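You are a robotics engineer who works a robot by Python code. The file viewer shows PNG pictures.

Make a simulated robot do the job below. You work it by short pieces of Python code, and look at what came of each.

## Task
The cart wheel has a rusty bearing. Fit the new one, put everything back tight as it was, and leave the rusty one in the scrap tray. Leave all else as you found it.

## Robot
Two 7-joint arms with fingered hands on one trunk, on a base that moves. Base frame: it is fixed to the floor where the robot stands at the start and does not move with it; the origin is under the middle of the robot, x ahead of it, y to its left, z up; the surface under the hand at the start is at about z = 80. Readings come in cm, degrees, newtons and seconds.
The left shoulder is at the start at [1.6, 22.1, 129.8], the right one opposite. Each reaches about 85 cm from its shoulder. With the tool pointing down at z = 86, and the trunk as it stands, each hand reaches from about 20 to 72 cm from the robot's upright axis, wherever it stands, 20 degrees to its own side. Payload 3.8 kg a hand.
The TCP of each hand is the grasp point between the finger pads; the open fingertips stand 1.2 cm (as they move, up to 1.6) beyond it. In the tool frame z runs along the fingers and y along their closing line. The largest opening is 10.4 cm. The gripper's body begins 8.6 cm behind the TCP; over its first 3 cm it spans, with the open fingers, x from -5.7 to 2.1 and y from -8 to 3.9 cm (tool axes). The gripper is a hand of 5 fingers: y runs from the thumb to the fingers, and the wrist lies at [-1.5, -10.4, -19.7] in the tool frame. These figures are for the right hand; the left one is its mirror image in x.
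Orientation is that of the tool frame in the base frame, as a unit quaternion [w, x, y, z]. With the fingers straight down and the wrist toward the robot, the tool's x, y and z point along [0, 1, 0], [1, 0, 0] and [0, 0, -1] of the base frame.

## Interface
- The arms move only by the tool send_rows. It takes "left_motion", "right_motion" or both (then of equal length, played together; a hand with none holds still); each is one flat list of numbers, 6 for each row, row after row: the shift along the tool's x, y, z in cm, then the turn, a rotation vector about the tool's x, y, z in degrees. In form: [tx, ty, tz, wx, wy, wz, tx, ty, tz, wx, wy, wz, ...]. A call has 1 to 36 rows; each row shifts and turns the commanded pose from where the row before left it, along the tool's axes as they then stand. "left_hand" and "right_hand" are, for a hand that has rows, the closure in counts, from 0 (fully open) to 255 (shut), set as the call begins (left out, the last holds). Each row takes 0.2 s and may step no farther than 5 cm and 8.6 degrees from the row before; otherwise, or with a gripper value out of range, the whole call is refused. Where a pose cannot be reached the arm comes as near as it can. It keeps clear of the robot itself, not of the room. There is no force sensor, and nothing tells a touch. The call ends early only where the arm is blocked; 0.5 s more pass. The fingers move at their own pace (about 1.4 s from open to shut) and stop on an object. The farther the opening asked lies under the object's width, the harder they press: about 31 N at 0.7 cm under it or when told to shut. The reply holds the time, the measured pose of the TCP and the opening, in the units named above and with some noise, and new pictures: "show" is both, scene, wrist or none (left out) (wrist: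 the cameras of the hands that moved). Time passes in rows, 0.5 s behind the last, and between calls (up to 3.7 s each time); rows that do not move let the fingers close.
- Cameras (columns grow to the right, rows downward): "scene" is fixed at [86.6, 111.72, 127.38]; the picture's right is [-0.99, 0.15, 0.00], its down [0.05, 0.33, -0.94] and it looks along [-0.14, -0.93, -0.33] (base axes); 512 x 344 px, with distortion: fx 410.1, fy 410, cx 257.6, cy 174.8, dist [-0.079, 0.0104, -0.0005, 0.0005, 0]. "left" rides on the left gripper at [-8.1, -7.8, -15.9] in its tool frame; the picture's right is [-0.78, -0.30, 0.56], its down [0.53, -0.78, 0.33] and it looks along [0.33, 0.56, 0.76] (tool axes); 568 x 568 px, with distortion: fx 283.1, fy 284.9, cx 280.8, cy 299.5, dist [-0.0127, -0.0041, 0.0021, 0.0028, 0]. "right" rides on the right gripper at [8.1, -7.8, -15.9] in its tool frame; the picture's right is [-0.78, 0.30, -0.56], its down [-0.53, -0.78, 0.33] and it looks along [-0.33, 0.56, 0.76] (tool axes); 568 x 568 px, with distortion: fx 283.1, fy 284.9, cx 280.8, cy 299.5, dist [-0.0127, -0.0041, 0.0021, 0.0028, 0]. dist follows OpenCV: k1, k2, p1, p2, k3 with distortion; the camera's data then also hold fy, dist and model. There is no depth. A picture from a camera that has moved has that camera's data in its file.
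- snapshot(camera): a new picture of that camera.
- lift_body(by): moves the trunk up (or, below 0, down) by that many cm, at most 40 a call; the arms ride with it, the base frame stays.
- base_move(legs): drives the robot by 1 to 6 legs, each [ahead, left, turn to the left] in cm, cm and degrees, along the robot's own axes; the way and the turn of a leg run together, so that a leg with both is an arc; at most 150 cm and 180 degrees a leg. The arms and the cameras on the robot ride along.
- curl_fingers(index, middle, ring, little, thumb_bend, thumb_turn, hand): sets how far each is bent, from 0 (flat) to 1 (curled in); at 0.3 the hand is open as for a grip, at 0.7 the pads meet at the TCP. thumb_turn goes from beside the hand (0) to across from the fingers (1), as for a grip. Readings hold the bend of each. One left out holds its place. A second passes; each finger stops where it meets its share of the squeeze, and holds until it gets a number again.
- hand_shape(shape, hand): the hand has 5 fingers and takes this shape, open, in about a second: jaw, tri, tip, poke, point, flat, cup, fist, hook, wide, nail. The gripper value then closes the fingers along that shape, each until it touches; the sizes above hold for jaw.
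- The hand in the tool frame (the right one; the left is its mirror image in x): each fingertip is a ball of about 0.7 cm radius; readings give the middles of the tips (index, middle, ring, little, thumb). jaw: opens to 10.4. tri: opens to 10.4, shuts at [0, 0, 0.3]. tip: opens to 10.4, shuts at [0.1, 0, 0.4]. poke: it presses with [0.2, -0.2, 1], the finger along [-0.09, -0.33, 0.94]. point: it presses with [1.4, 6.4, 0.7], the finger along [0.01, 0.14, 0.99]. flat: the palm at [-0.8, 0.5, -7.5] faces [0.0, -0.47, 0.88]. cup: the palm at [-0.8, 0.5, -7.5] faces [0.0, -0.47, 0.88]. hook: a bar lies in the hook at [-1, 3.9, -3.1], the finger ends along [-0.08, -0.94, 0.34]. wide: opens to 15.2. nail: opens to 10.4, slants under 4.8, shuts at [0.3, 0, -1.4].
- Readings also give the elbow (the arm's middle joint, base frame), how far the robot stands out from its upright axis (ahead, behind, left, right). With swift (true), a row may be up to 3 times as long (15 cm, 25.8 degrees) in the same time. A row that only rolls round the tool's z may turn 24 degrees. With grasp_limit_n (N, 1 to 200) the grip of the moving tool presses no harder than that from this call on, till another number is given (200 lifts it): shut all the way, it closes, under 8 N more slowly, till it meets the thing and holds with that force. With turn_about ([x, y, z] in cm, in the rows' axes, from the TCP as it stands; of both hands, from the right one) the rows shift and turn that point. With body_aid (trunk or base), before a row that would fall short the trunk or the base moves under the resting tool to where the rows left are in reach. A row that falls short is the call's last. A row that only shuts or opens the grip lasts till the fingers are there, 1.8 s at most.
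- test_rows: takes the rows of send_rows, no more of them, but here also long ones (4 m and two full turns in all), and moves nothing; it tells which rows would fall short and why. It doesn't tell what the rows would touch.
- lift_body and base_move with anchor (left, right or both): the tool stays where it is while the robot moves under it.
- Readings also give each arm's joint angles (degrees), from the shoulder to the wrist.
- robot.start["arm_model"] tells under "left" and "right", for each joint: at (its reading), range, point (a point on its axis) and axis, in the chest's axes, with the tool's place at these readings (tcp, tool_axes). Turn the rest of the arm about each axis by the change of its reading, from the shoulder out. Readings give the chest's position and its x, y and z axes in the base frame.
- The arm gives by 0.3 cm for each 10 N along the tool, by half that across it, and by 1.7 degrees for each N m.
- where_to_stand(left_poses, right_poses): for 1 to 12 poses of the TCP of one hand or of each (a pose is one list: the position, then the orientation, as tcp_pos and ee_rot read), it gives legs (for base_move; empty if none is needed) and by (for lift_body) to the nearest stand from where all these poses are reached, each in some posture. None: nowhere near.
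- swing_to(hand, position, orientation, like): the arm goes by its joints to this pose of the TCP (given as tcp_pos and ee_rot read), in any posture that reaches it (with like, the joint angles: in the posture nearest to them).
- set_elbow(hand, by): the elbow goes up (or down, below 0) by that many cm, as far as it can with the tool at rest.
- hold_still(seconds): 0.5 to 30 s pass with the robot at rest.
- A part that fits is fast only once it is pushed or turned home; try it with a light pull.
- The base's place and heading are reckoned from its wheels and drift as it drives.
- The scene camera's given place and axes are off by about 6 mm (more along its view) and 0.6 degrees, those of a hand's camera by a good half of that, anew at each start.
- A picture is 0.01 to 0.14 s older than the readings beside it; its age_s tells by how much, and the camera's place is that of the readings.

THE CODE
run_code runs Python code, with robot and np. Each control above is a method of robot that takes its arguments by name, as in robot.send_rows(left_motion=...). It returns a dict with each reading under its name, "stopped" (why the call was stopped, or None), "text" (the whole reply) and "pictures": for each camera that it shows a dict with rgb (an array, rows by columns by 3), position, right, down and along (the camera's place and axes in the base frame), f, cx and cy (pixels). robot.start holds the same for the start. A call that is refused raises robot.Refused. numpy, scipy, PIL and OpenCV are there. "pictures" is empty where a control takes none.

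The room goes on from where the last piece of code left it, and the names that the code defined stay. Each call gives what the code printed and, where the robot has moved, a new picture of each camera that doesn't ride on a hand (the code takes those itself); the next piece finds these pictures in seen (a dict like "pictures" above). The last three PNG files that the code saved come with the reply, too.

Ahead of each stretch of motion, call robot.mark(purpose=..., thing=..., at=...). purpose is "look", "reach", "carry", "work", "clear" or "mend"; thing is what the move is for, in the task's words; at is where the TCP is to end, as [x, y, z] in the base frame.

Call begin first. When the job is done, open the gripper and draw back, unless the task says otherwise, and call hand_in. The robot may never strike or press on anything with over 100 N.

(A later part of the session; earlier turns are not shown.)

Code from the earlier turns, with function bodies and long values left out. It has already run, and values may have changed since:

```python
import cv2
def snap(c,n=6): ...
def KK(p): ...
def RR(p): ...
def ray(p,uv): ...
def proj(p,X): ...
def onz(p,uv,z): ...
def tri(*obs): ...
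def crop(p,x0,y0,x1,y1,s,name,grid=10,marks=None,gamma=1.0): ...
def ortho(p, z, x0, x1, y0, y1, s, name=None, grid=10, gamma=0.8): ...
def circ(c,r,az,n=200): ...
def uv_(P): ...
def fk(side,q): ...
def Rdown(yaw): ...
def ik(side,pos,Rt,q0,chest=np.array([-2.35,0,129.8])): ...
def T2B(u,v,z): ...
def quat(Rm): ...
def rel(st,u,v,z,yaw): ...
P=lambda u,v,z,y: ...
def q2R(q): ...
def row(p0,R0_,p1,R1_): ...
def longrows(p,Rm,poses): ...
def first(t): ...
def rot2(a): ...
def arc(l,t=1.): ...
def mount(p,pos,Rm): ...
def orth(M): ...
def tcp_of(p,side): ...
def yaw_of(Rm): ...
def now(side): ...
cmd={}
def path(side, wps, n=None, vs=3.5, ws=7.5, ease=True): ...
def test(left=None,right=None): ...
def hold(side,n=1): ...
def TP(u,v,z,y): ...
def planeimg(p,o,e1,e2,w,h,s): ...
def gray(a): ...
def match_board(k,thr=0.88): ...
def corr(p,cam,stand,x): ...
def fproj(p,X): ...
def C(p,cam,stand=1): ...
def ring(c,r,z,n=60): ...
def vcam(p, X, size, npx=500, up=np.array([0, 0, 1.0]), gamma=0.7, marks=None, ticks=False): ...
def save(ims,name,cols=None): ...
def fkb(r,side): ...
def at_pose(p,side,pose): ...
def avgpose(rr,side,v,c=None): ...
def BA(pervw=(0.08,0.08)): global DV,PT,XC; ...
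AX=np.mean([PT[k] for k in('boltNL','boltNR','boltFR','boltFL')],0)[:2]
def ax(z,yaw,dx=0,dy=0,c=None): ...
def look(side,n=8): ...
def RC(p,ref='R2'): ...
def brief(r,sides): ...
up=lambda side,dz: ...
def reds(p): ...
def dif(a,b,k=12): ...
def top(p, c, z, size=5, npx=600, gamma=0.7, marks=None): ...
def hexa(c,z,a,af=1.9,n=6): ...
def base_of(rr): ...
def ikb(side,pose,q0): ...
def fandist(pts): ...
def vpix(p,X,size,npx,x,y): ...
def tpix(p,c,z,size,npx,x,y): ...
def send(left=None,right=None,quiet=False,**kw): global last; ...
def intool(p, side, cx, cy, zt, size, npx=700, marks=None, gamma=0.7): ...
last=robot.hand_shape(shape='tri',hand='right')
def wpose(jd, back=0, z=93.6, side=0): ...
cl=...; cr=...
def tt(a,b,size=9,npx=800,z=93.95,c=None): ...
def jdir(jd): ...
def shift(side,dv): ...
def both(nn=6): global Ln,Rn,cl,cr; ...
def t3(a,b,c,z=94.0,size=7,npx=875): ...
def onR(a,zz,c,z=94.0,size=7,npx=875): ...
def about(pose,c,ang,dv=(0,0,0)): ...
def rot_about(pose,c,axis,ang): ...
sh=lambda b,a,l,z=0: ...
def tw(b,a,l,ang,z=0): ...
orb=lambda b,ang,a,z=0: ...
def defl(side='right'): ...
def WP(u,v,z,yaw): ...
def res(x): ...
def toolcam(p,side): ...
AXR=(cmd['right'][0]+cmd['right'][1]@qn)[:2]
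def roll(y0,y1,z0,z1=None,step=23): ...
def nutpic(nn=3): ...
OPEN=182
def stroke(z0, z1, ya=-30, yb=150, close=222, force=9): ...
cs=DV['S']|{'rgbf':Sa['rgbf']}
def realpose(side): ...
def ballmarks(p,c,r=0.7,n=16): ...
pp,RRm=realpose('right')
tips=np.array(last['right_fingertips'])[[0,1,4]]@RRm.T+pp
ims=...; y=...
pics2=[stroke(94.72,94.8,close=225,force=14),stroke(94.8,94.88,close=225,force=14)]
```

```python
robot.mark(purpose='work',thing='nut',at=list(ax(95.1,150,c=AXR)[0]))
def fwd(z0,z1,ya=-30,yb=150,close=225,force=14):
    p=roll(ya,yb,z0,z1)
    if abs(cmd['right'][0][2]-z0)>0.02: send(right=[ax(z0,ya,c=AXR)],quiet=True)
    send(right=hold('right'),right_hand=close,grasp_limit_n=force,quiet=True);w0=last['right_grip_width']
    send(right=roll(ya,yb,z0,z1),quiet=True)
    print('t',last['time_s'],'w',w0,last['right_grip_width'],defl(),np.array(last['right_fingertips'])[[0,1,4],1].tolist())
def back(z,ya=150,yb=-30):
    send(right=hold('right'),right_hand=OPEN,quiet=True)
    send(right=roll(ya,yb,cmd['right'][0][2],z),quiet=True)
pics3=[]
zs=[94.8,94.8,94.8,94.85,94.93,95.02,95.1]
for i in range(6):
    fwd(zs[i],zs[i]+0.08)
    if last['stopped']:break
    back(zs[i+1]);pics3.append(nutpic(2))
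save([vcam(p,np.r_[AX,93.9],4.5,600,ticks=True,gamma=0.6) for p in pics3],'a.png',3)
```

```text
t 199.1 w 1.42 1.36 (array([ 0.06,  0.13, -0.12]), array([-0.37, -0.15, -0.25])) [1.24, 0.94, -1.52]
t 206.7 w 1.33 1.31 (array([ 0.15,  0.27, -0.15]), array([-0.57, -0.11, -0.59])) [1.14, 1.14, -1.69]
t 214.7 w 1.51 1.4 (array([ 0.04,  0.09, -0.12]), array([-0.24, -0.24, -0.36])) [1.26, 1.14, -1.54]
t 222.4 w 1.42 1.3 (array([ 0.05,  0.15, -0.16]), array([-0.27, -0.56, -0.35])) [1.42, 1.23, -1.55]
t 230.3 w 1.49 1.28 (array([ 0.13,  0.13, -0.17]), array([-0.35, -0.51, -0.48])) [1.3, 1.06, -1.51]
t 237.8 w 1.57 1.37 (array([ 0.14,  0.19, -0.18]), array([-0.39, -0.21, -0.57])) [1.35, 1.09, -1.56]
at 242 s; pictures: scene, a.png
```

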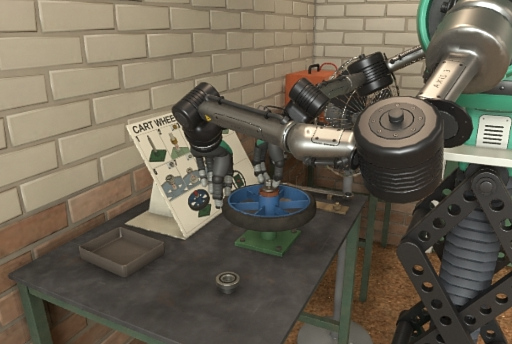

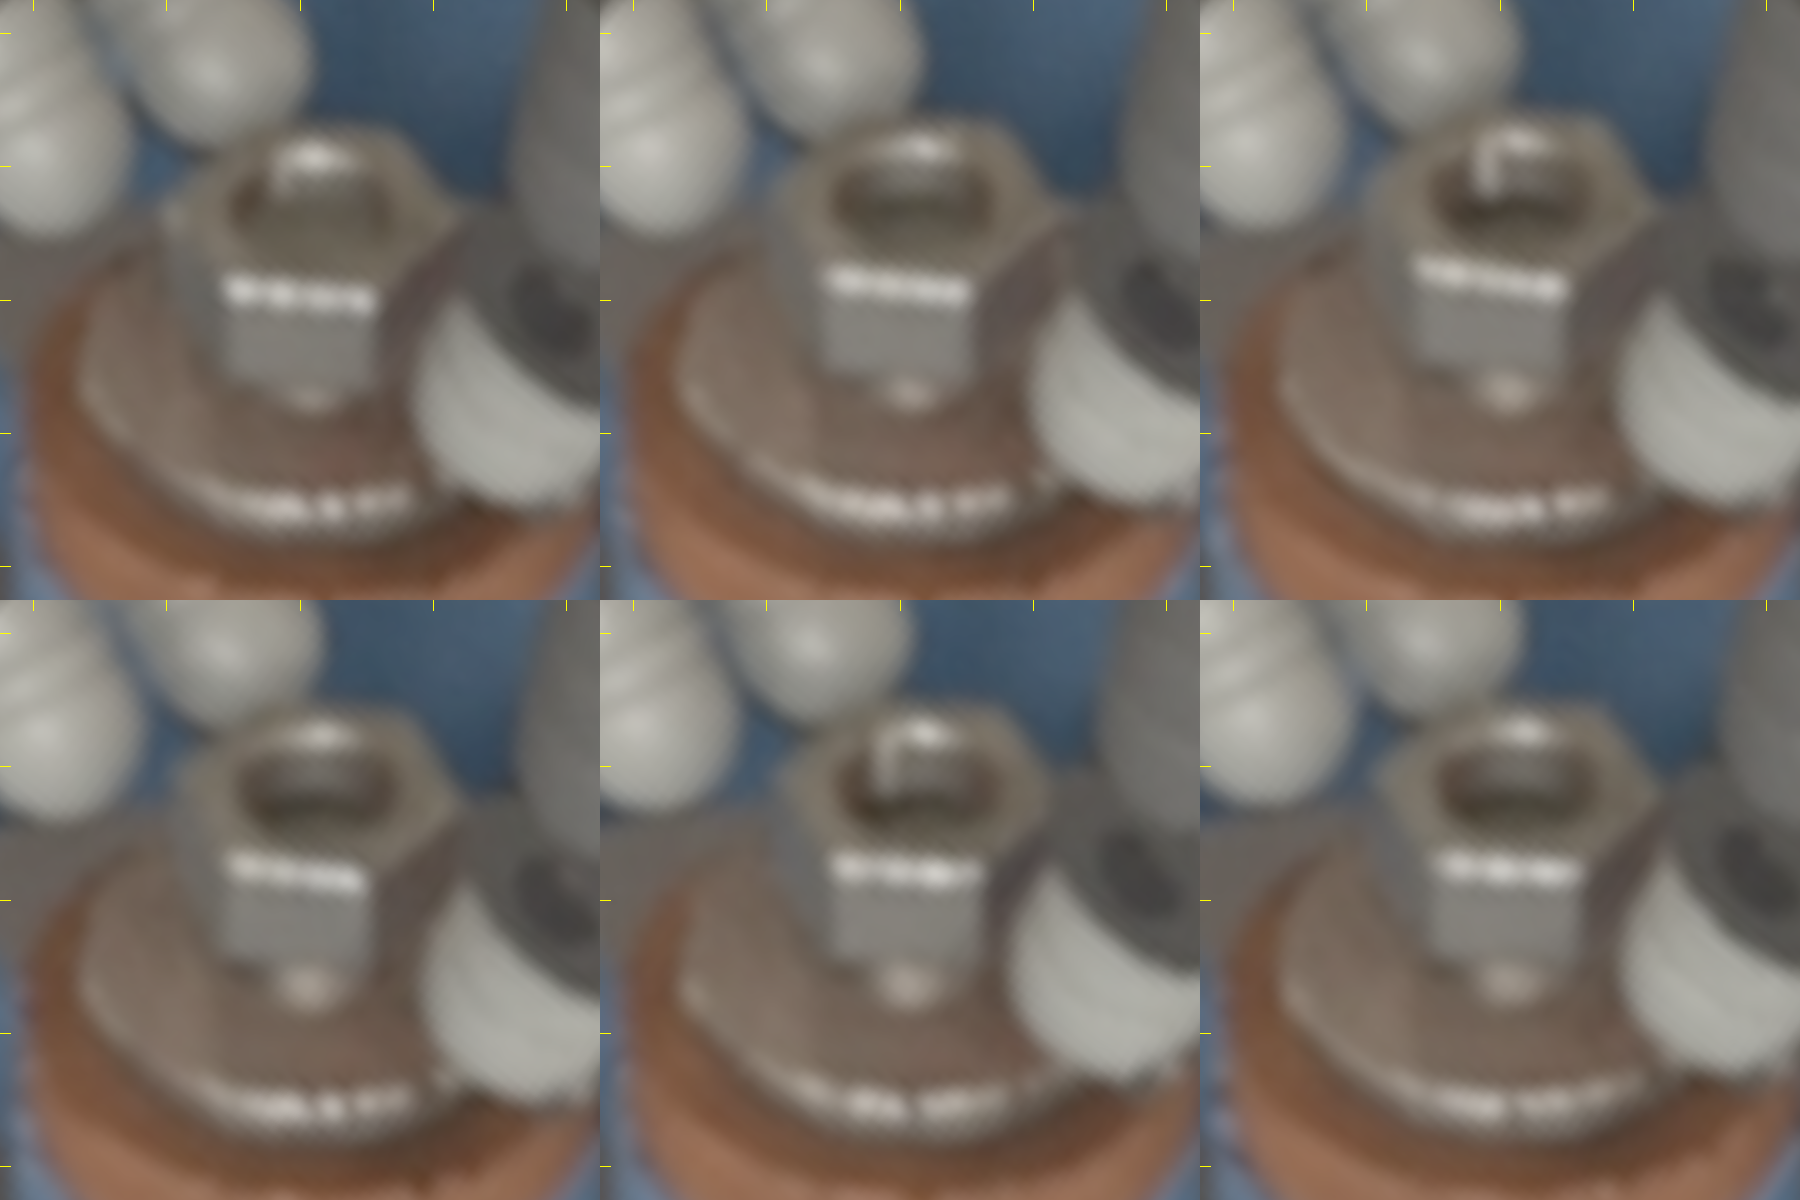

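```python
robot.mark(purpose='work',thing='nut',at=list(ax(96.6,-16,c=AXR)[0]))
send(right=[ax(95.0,-16,c=AXR)],quiet=True)
send(right=hold('right'),right_hand=222,grasp_limit_n=10)
both(4);ims=[intool(Rn,'right',0,0,0,6,600,gamma=0.6),vcam(cl,np.r_[AX,94.5],6,600,ticks=True,gamma=0.6)];Rnut0=Rn;nutgrip=cmd['right']
send(right=[up('right',z) for z in(0.2,0.5,0.9,1.4)])
both(4);ims+=[intool(Rn,'right',0,0,0,6,600,gamma=0.6),vcam(cl,np.r_[AX,94.5],6,600,ticks=True,gamma=0.6)]
save(ims,'a.png',2)
```

```text
right t 244.0 cmd [71.64 26.67 95.  ] yaw -16.0 w 1.39 q [65.2, -5.4, -91.8, 84.7, 27.8, -97.1, 102.2] stop None
   read [-0.31 -0.04  0.02] [-0.03 -0.25  0.03] fk [-0.34 -0.1   0.13] [-0.14 -0.21  0.03] cam [-0.38  0.01 -0.07] [-0.15 -0.14  0.12] chest [28.04, 39.96, 129.79]
   tips [[0.92, 1.43, 0.38], [-0.77, 1.11, 0.31], [-2.52, -0.72, -6.03], [-3.56, -0.67, -6.67], [0.0, -1.42, 0.22]]
right t 245.3 cmd [71.64 26.67 96.4 ] yaw -16.0 w 1.23 q [67.4, -5.6, -91.3, 85.6, 29.9, -98.3, 102.3] stop None
   read [-0.17  0.09  0.1 ] [-0.03 -0.25  0.18] fk [-0.04  0.01  0.21] [-0.19 -0.21 -0.01] cam [-0.27  0.02 -0.  ] [-0.07 -0.18  0.11] chest [28.2, 40.01, 129.66]
   tips [[0.96, 1.4, 0.47], [-0.8, 1.13, 0.26], [-2.49, -0.69, -6.06], [-3.73, -0.7, -6.68], [0.07, -1.61, 0.25]]
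at 245 s; pictures: scene, a.png
```

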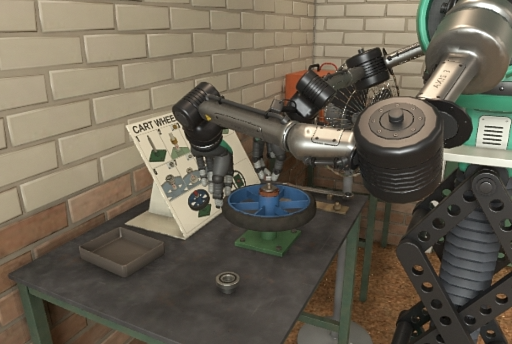

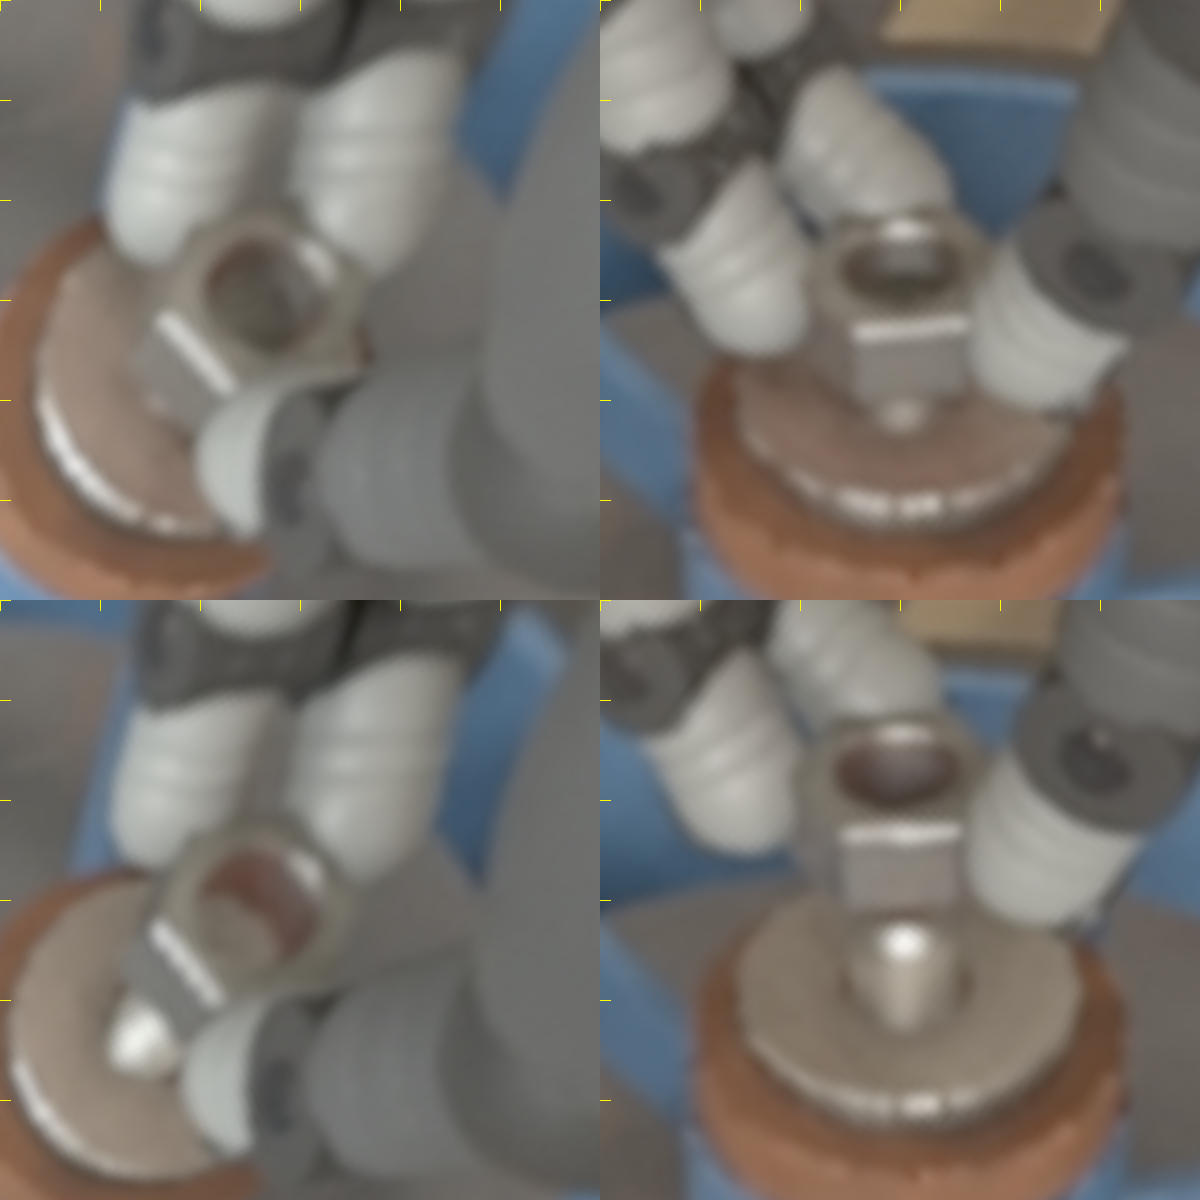

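```python
both(6)
Sn=snap('scene',6)
def g8(p,g=0.7): return ((p['rgbf'].clip(0,255)/255)**g*255).astype(np.uint8)
save([cv2.resize(g8(Sn),None,fx=2.5,fy=2.5,interpolation=cv2.INTER_CUBIC)],'s.png')
save([cv2.resize(g8(cl),None,fx=1.6,fy=1.6,interpolation=cv2.INTER_CUBIC),cv2.resize(g8(cr),None,fx=1.6,fy=1.6,interpolation=cv2.INTER_CUBIC)],'lr.png')
```

```text
at 245 s; pictures: s.png, lr.png
```

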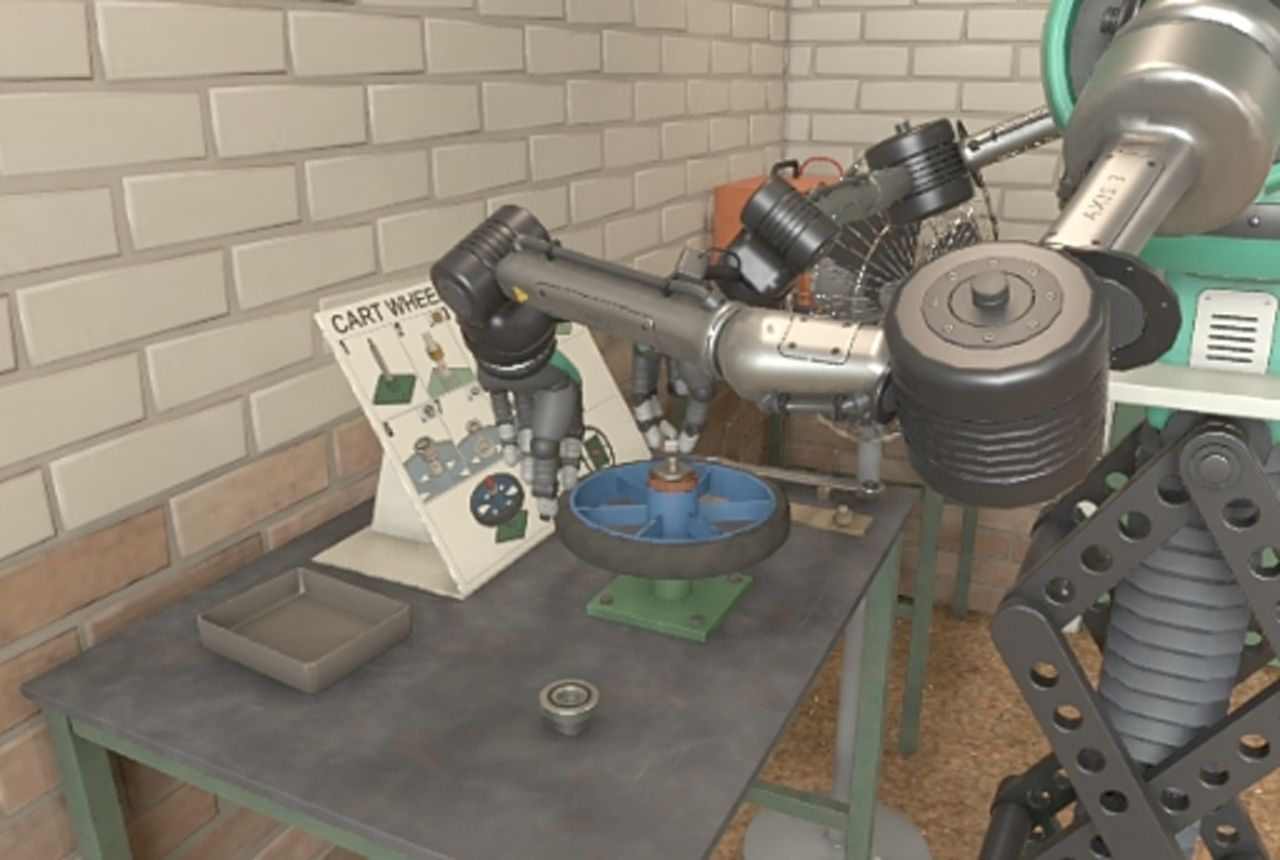

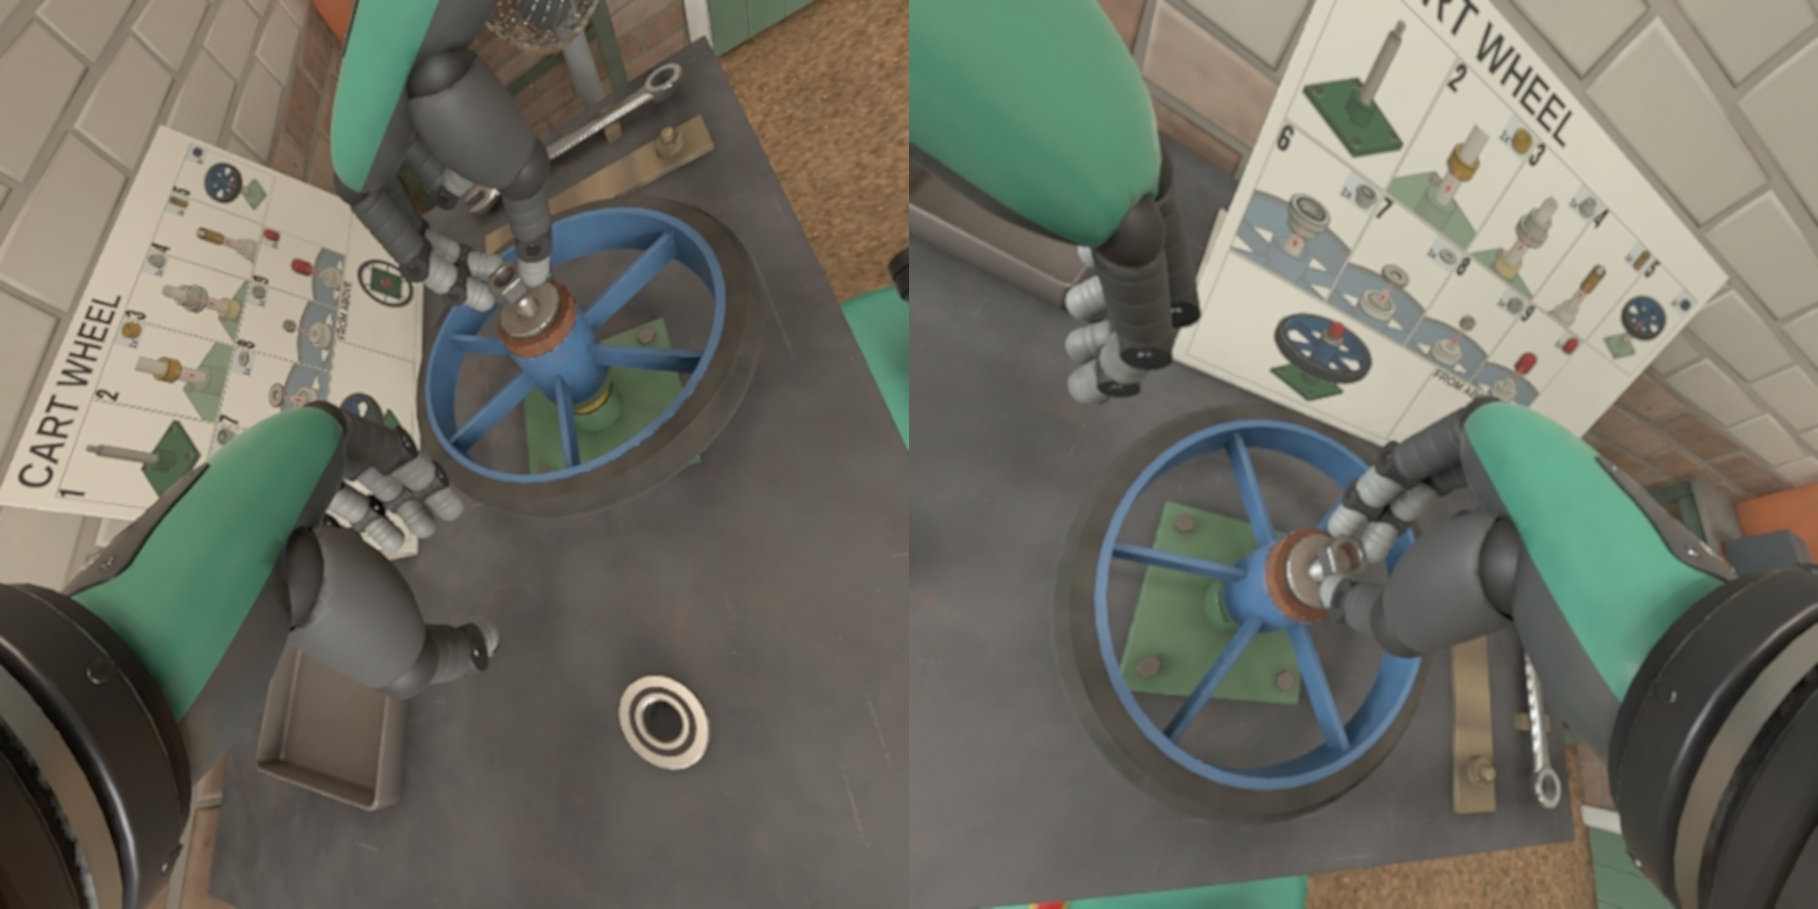

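```python
X=np.r_[AX,93.0]
a=vcam(cl,X,8,640,ticks=True);b=vcam(cr,X,8,640,ticks=True);c_=vcam(DV['S']|{'rgbf':Sn['rgbf']},X,8,640,ticks=True)
save([a,b,c_],'a.png')
save([top(cl,T2B(13,12,0),80.25,26,800),top(cr,T2B(13,12,0),80.25,26,800)],'b.png')
NB=np.array([82.87,45.03,81.2])
save([vcam(cl,NB,8,640,ticks=True),vcam(DV['S']|{'rgbf':Sn['rgbf']},NB,8,640,ticks=True),vcam(cl,np.array([49.95,12.5,81]),8,640,ticks=True)],'c.png')
```

```text
at 245 s; pictures: a.png, b.png, c.png
```

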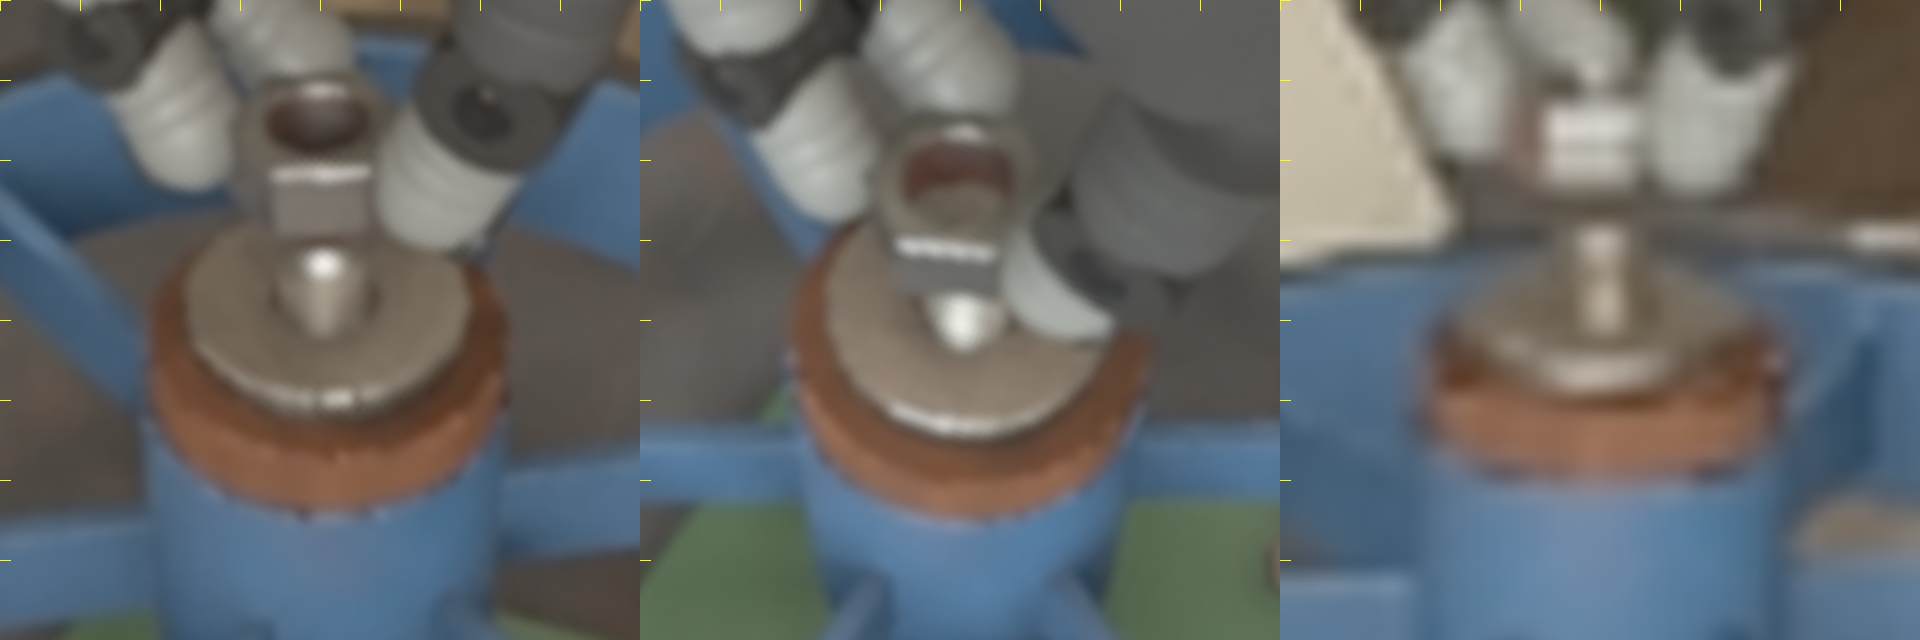

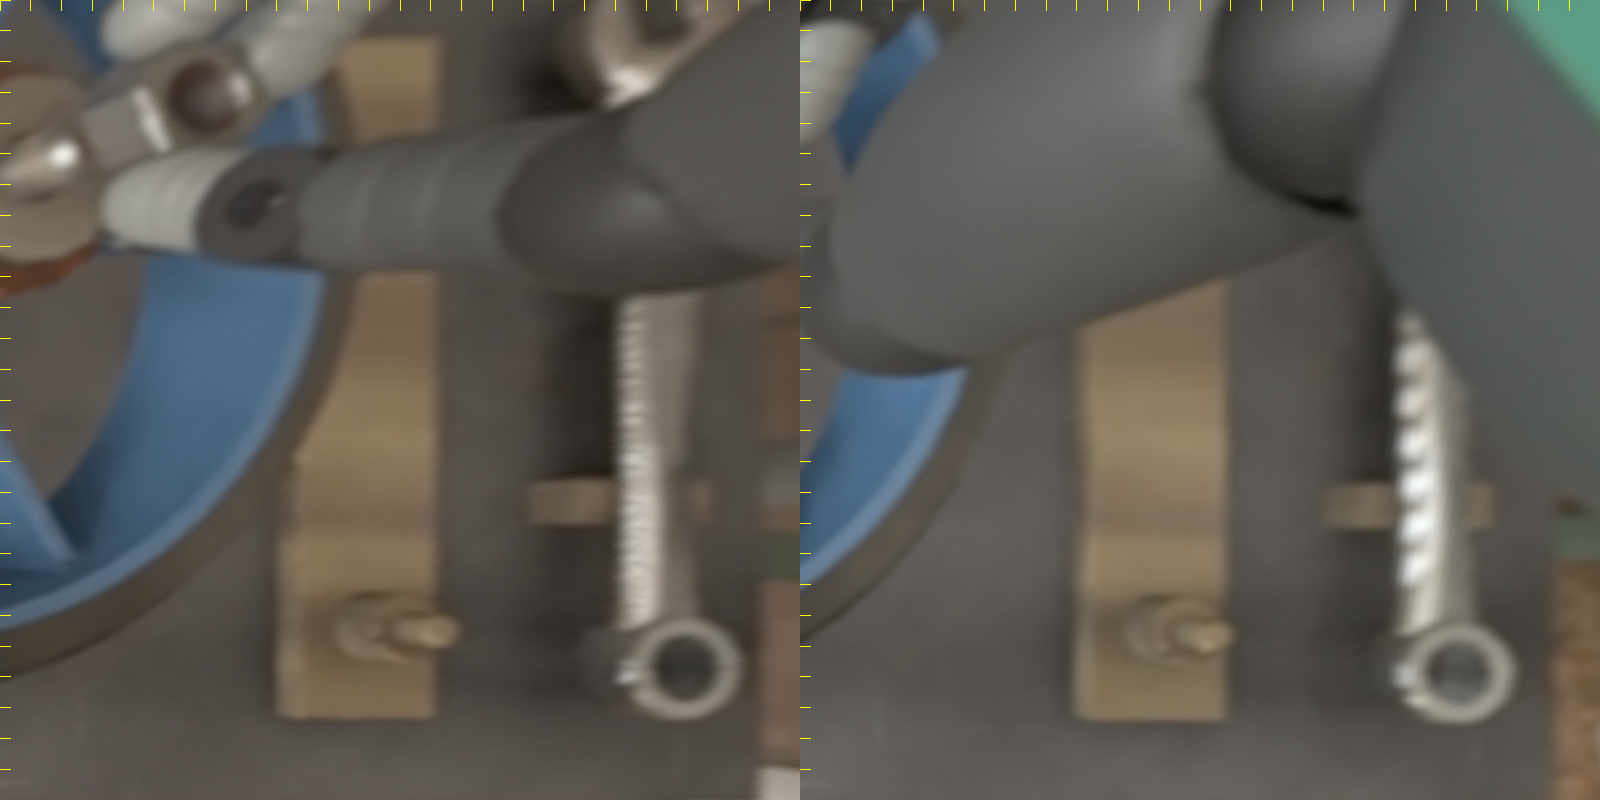

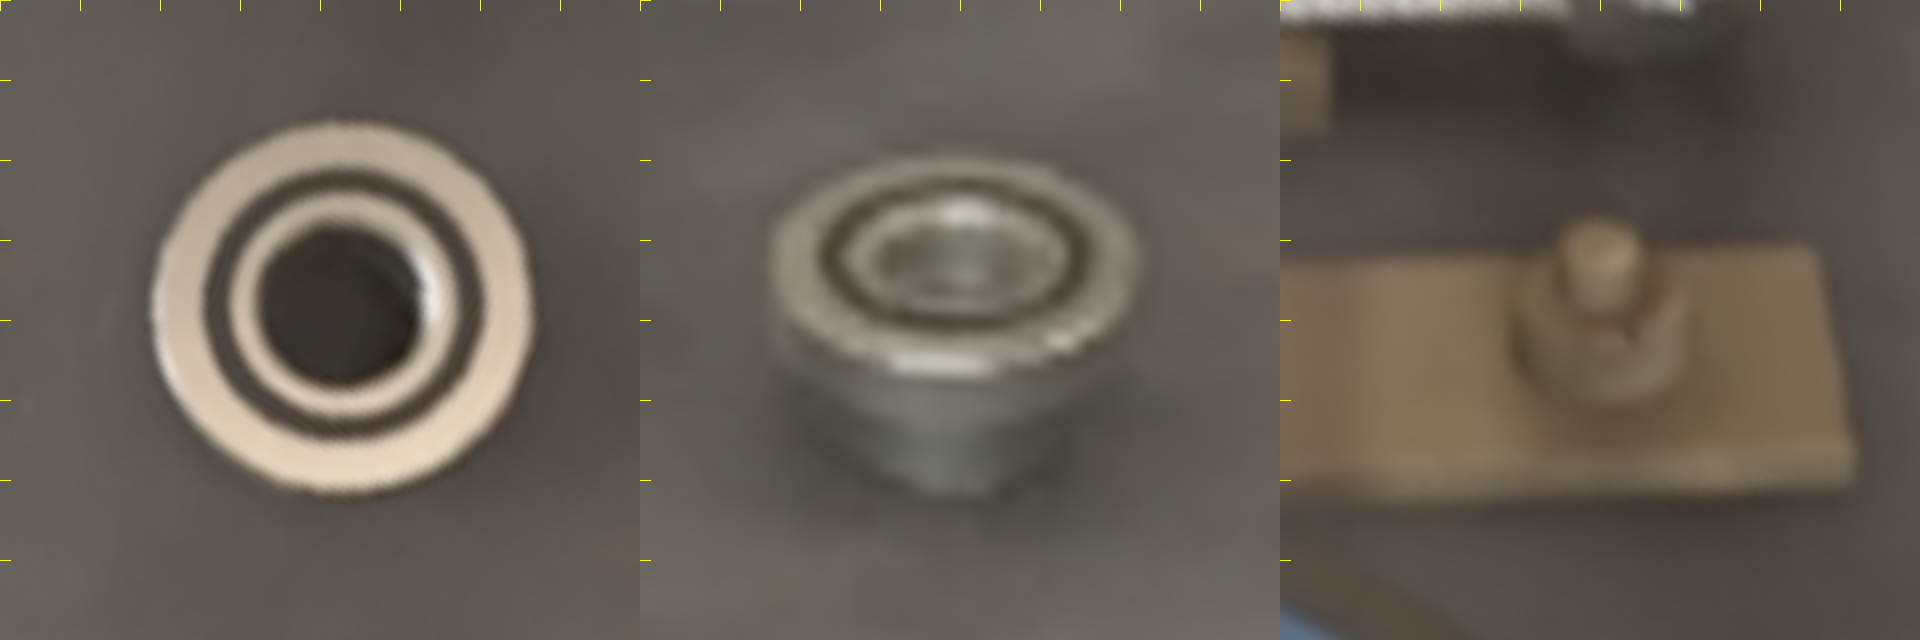

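```python
Rnut1=cr
robot.mark(purpose='carry',thing='nut',at=T2B(14,13.4,81.5).tolist())
p=path('right',[TP(15.3,29,96.6,-16),TP(14.5,18,92.5,-16),TP(14,13.4,84,-16)],vs=3.5)
print(len(p),test(right=p))
send(right=p)
both(6)
save([top(Rnut1,T2B(10,13,0),80.25,18,720),top(cr,T2B(10,13,0),80.25,18,720),top(cl,T2B(10,13,0),80.25,18,720)],'a.png')
save([intool(Rnut1,'right',0,0,0,6,600),intool(cr,'right',0,0,0,6,600),cv2.resize(g8(cr),(600,600))],'b.png')
```

```text
11 every row is in reach
right t 248.1 cmd [56.82  7.78 84.  ] yaw -16.0 w 1.39 q [59.0, 37.5, -101.0, 110.2, 15.9, -78.4, 104.1] stop None
   read [-0.11 -0.09  0.14] [-0.04  0.11  0.18] fk [-0.02 -0.22  0.19] [-0.02  0.02  0.1 ] cam [-0.08 -0.12  0.11] [ 0.01 -0.03  0.21] chest [28.19, 39.93, 129.45]
   tips [[0.89, 1.45, 0.37], [-0.89, 1.26, 0.38], [-2.52, -0.69, -5.91], [-3.62, -0.83, -6.47], [0.0, -1.6, 0.28]]
at 248 s; pictures: scene, b.png
```

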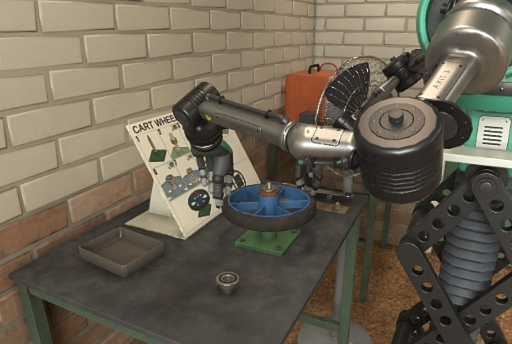

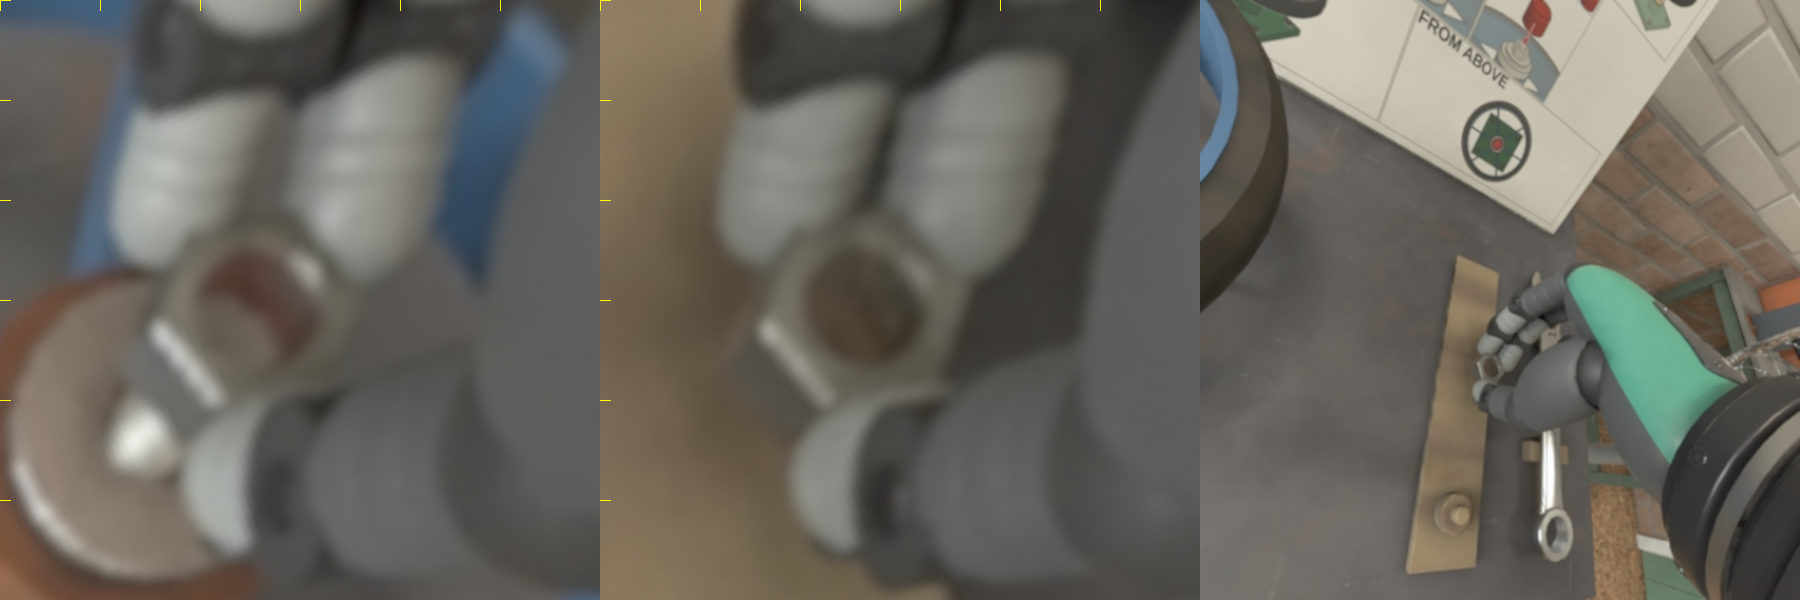

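View a.png

```text
The path a.png is not an absolute path, it should start with `/`. Maybe you meant /a.png?
```

```python
import os;print(os.getcwd())
save([top(Rnut1,T2B(6,13,0),80.25,10,640),top(cr,T2B(6,13,0),80.25,10,640),top(cl,T2B(6,13,0),80.25,10,640)],'a.png')
```

```text
/workdir/runs/start0
at 248 s; pictures: a.png
```

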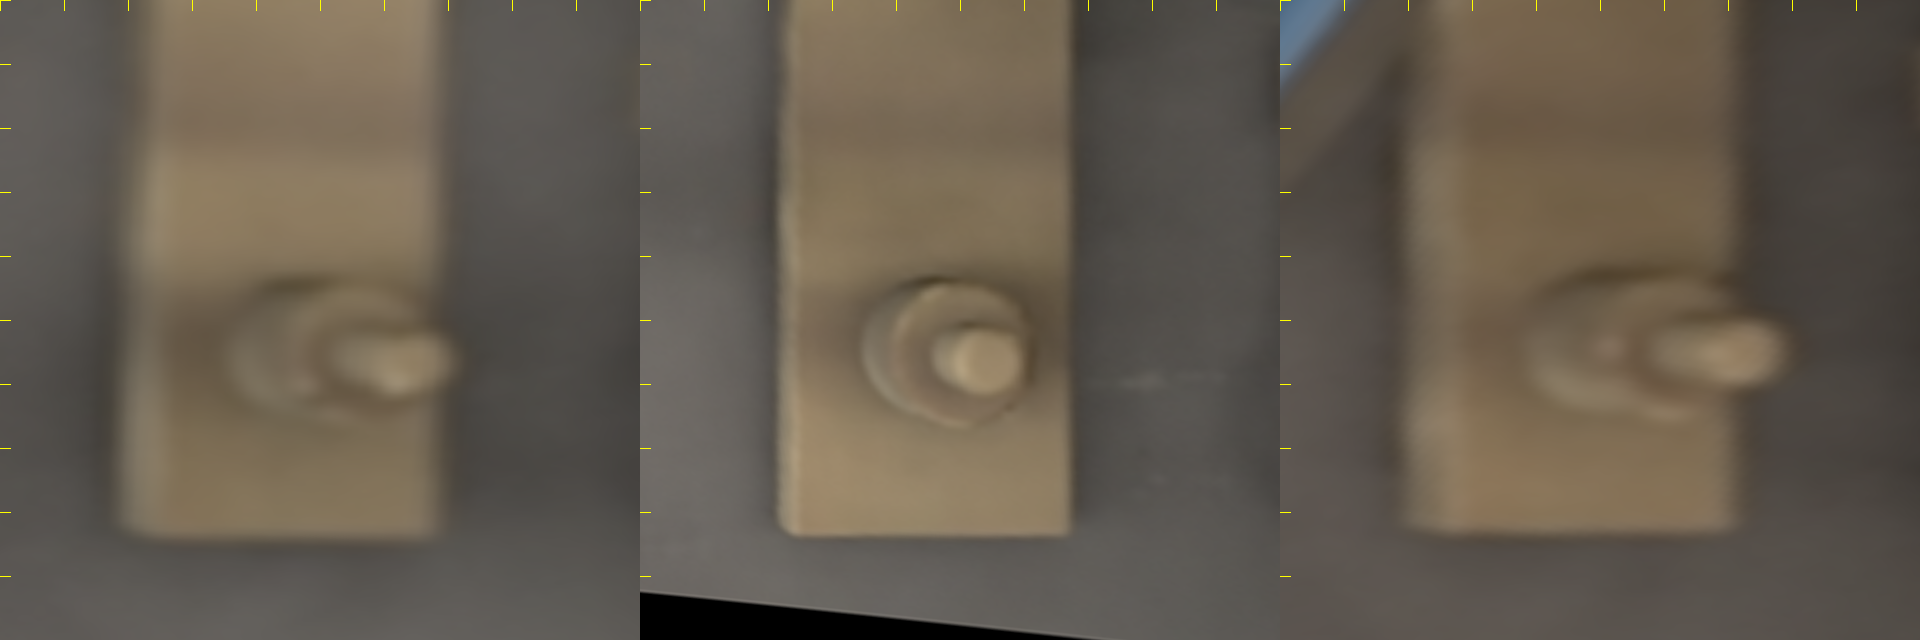

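```python
robot.mark(purpose='carry',thing='nut',at=T2B(14,13.4,81.85).tolist())
send(right=[TP(14,13.4,83.2,-16),TP(14,13.4,82.4,-16),TP(14,13.4,82.0,-16),TP(14,13.4,81.85,-16)])
print(defl())
c0=cr;both(6);Sn=snap('scene',8)
save([intool(c0,'right',0,0,0,6,600),intool(cr,'right',0,0,0,6,600),vcam(cl,T2B(14,13.4,81),8,600,ticks=True)],'b.png')
```

```text
right t 249.3 cmd [56.82  7.78 81.85] yaw -16.0 w 1.39 q [56.7, 36.0, -101.6, 106.5, 13.7, -76.3, 105.0] stop None
   read [-0.14 -0.04  0.04] [-0.08  0.22  0.18] fk [-0.04 -0.13 -0.  ] [-0.02  0.08  0.05] cam [-0.15  0.01 -0.08] [0.14 0.04 0.09] chest [28.2, 39.93, 129.45]
   tips [[0.89, 1.45, 0.37], [-0.89, 1.26, 0.38], [-2.52, -0.69, -5.91], [-3.62, -0.83, -6.47], [0.0, -1.6, 0.28]]
(array([-0.12, -0.03,  0.01]), array([ 0.08, -0.08, -0.1 ]))
at 249 s; pictures: scene, b.png
```

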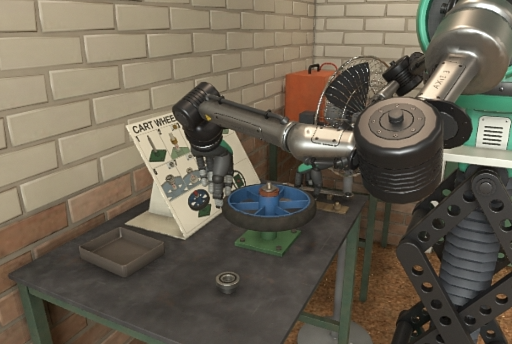

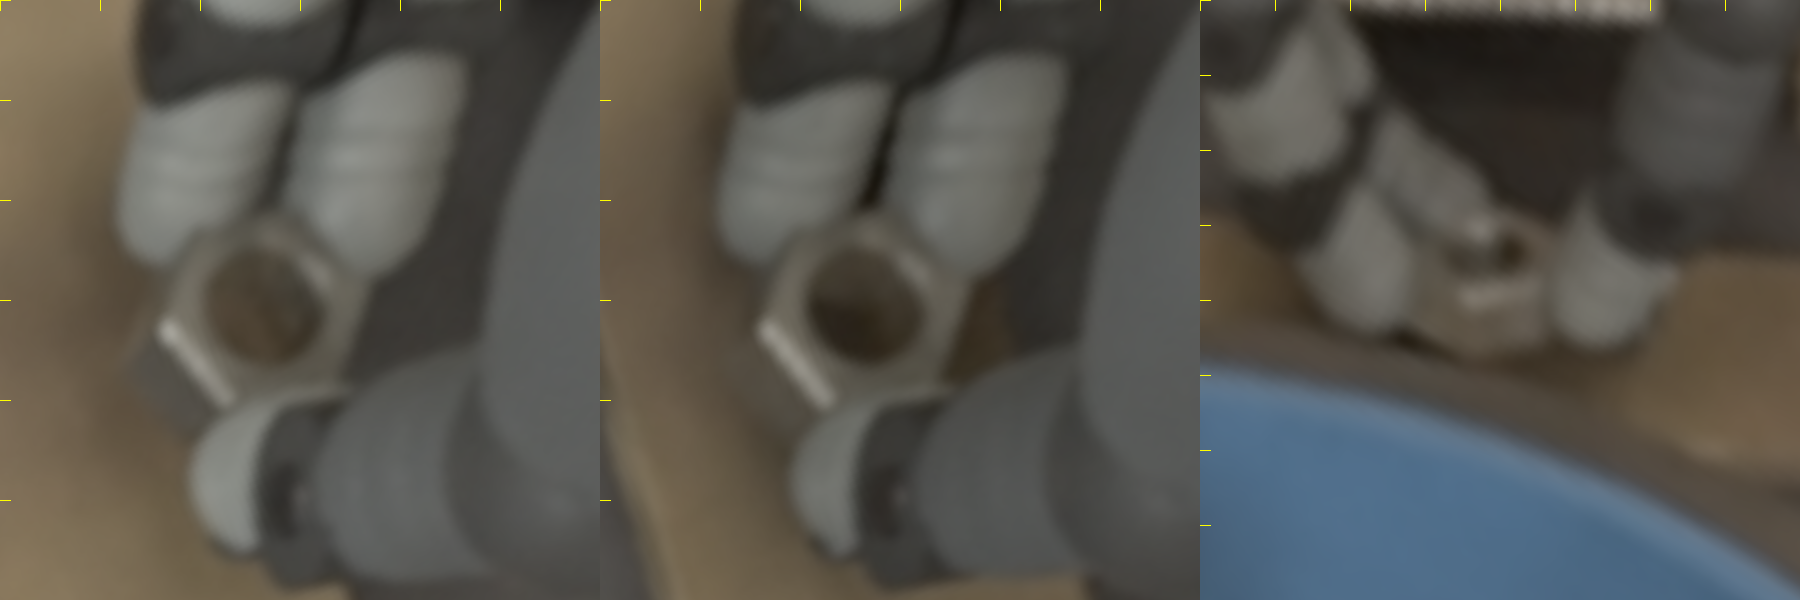

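```python
Rnut2=cr;nutpark=cmd['right']
robot.mark(purpose='clear',thing='nut',at=T2B(14,13.4,86).tolist())
send(right=hold('right'),right_hand=175,quiet=True)
both(4);Rnut3=cr;lnut3=cl
robot.mark(purpose='reach',thing='washer',at=ax(98,20,c=AXR)[0].tolist())
p=path('right',[TP(14,13.6,86,-16),TP(14.5,19,94,-8),TP(15.3,30,98,12),ax(98,20,c=AXR)],vs=4)
print(len(p),test(right=p))
send(right=p)
r=robot.hand_shape(shape='nail',hand='right');last=r;print(r['right_fingertips'],r['right_grip_width'])
send(right=[ax(97.3,20,c=AXR),ax(96.5,20,c=AXR),ax(96,20,c=AXR),ax(95.8,20,c=AXR)],right_hand=150,grasp_limit_n=20)
both(6)
save([intool(Rnut2,'right',0,0,0,6,600),intool(Rnut3,'right',0,0,0,6,600),vcam(lnut3,T2B(14,13.4,81),8,600,ticks=True)],'b.png')
Sn=snap('scene',8);X=np.r_[AX,94.5]
save([vcam(cl,X,10,640,ticks=True),vcam(cr,X,10,640,ticks=True),vcam(DV['S']|{'rgbf':Sn['rgbf']},X,10,640,ticks=True)],'a.png')
```

```text
10 every row is in reach
right t 253.2 cmd [71.64 26.67 98.  ] yaw 20.0 w 3.18 q [73.3, 7.5, -93.1, 98.7, 35.9, -75.5, 74.3] stop None
   read [-0.43 -0.16  0.25] [-0.36 -0.28  0.24] fk [-0.35 -0.24  0.12] [-0.19 -0.07  0.37] cam [-0.52 -0.22  0.26] [-0.26 -0.16  0.42] chest [28.2, 39.94, 129.5]
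   tips [[0.86, 2.29, 0.42], [-0.9, 2.26, 0.28], [-2.55, -0.68, -5.55], [-3.59, -0.78, -6.23], [0.0, -2.48, 0.27]]
[[0.16, 5.81, 0.2], [-0.87, -0.43, -4.28], [-2.55, -0.68, -5.55], [-3.59, -0.78, -6.23], [0.02, -5.91, 0.16]] 9.84
right t 255.5 cmd [71.64 26.67 95.8 ] yaw 20.0 w 4.24 q [71.2, 6.9, -94.6, 96.8, 33.4, -73.6, 75.0] stop None
   read [-0.37  0.01  0.21] [-0.2  -0.3   0.24] fk [-0.25 -0.02  0.13] [-0.09 -0.21  0.34] cam [-0.4   0.03  0.14] [-0.14 -0.21  0.36] chest [28.2, 39.94, 129.5]
   tips [[0.1, 2.77, -1.51], [-0.96, -0.45, -4.72], [-2.55, -0.68, -5.55], [-3.59, -0.78, -6.23], [0.03, -2.84, -1.52]]
at 255 s; pictures: scene, b.png, a.png
```

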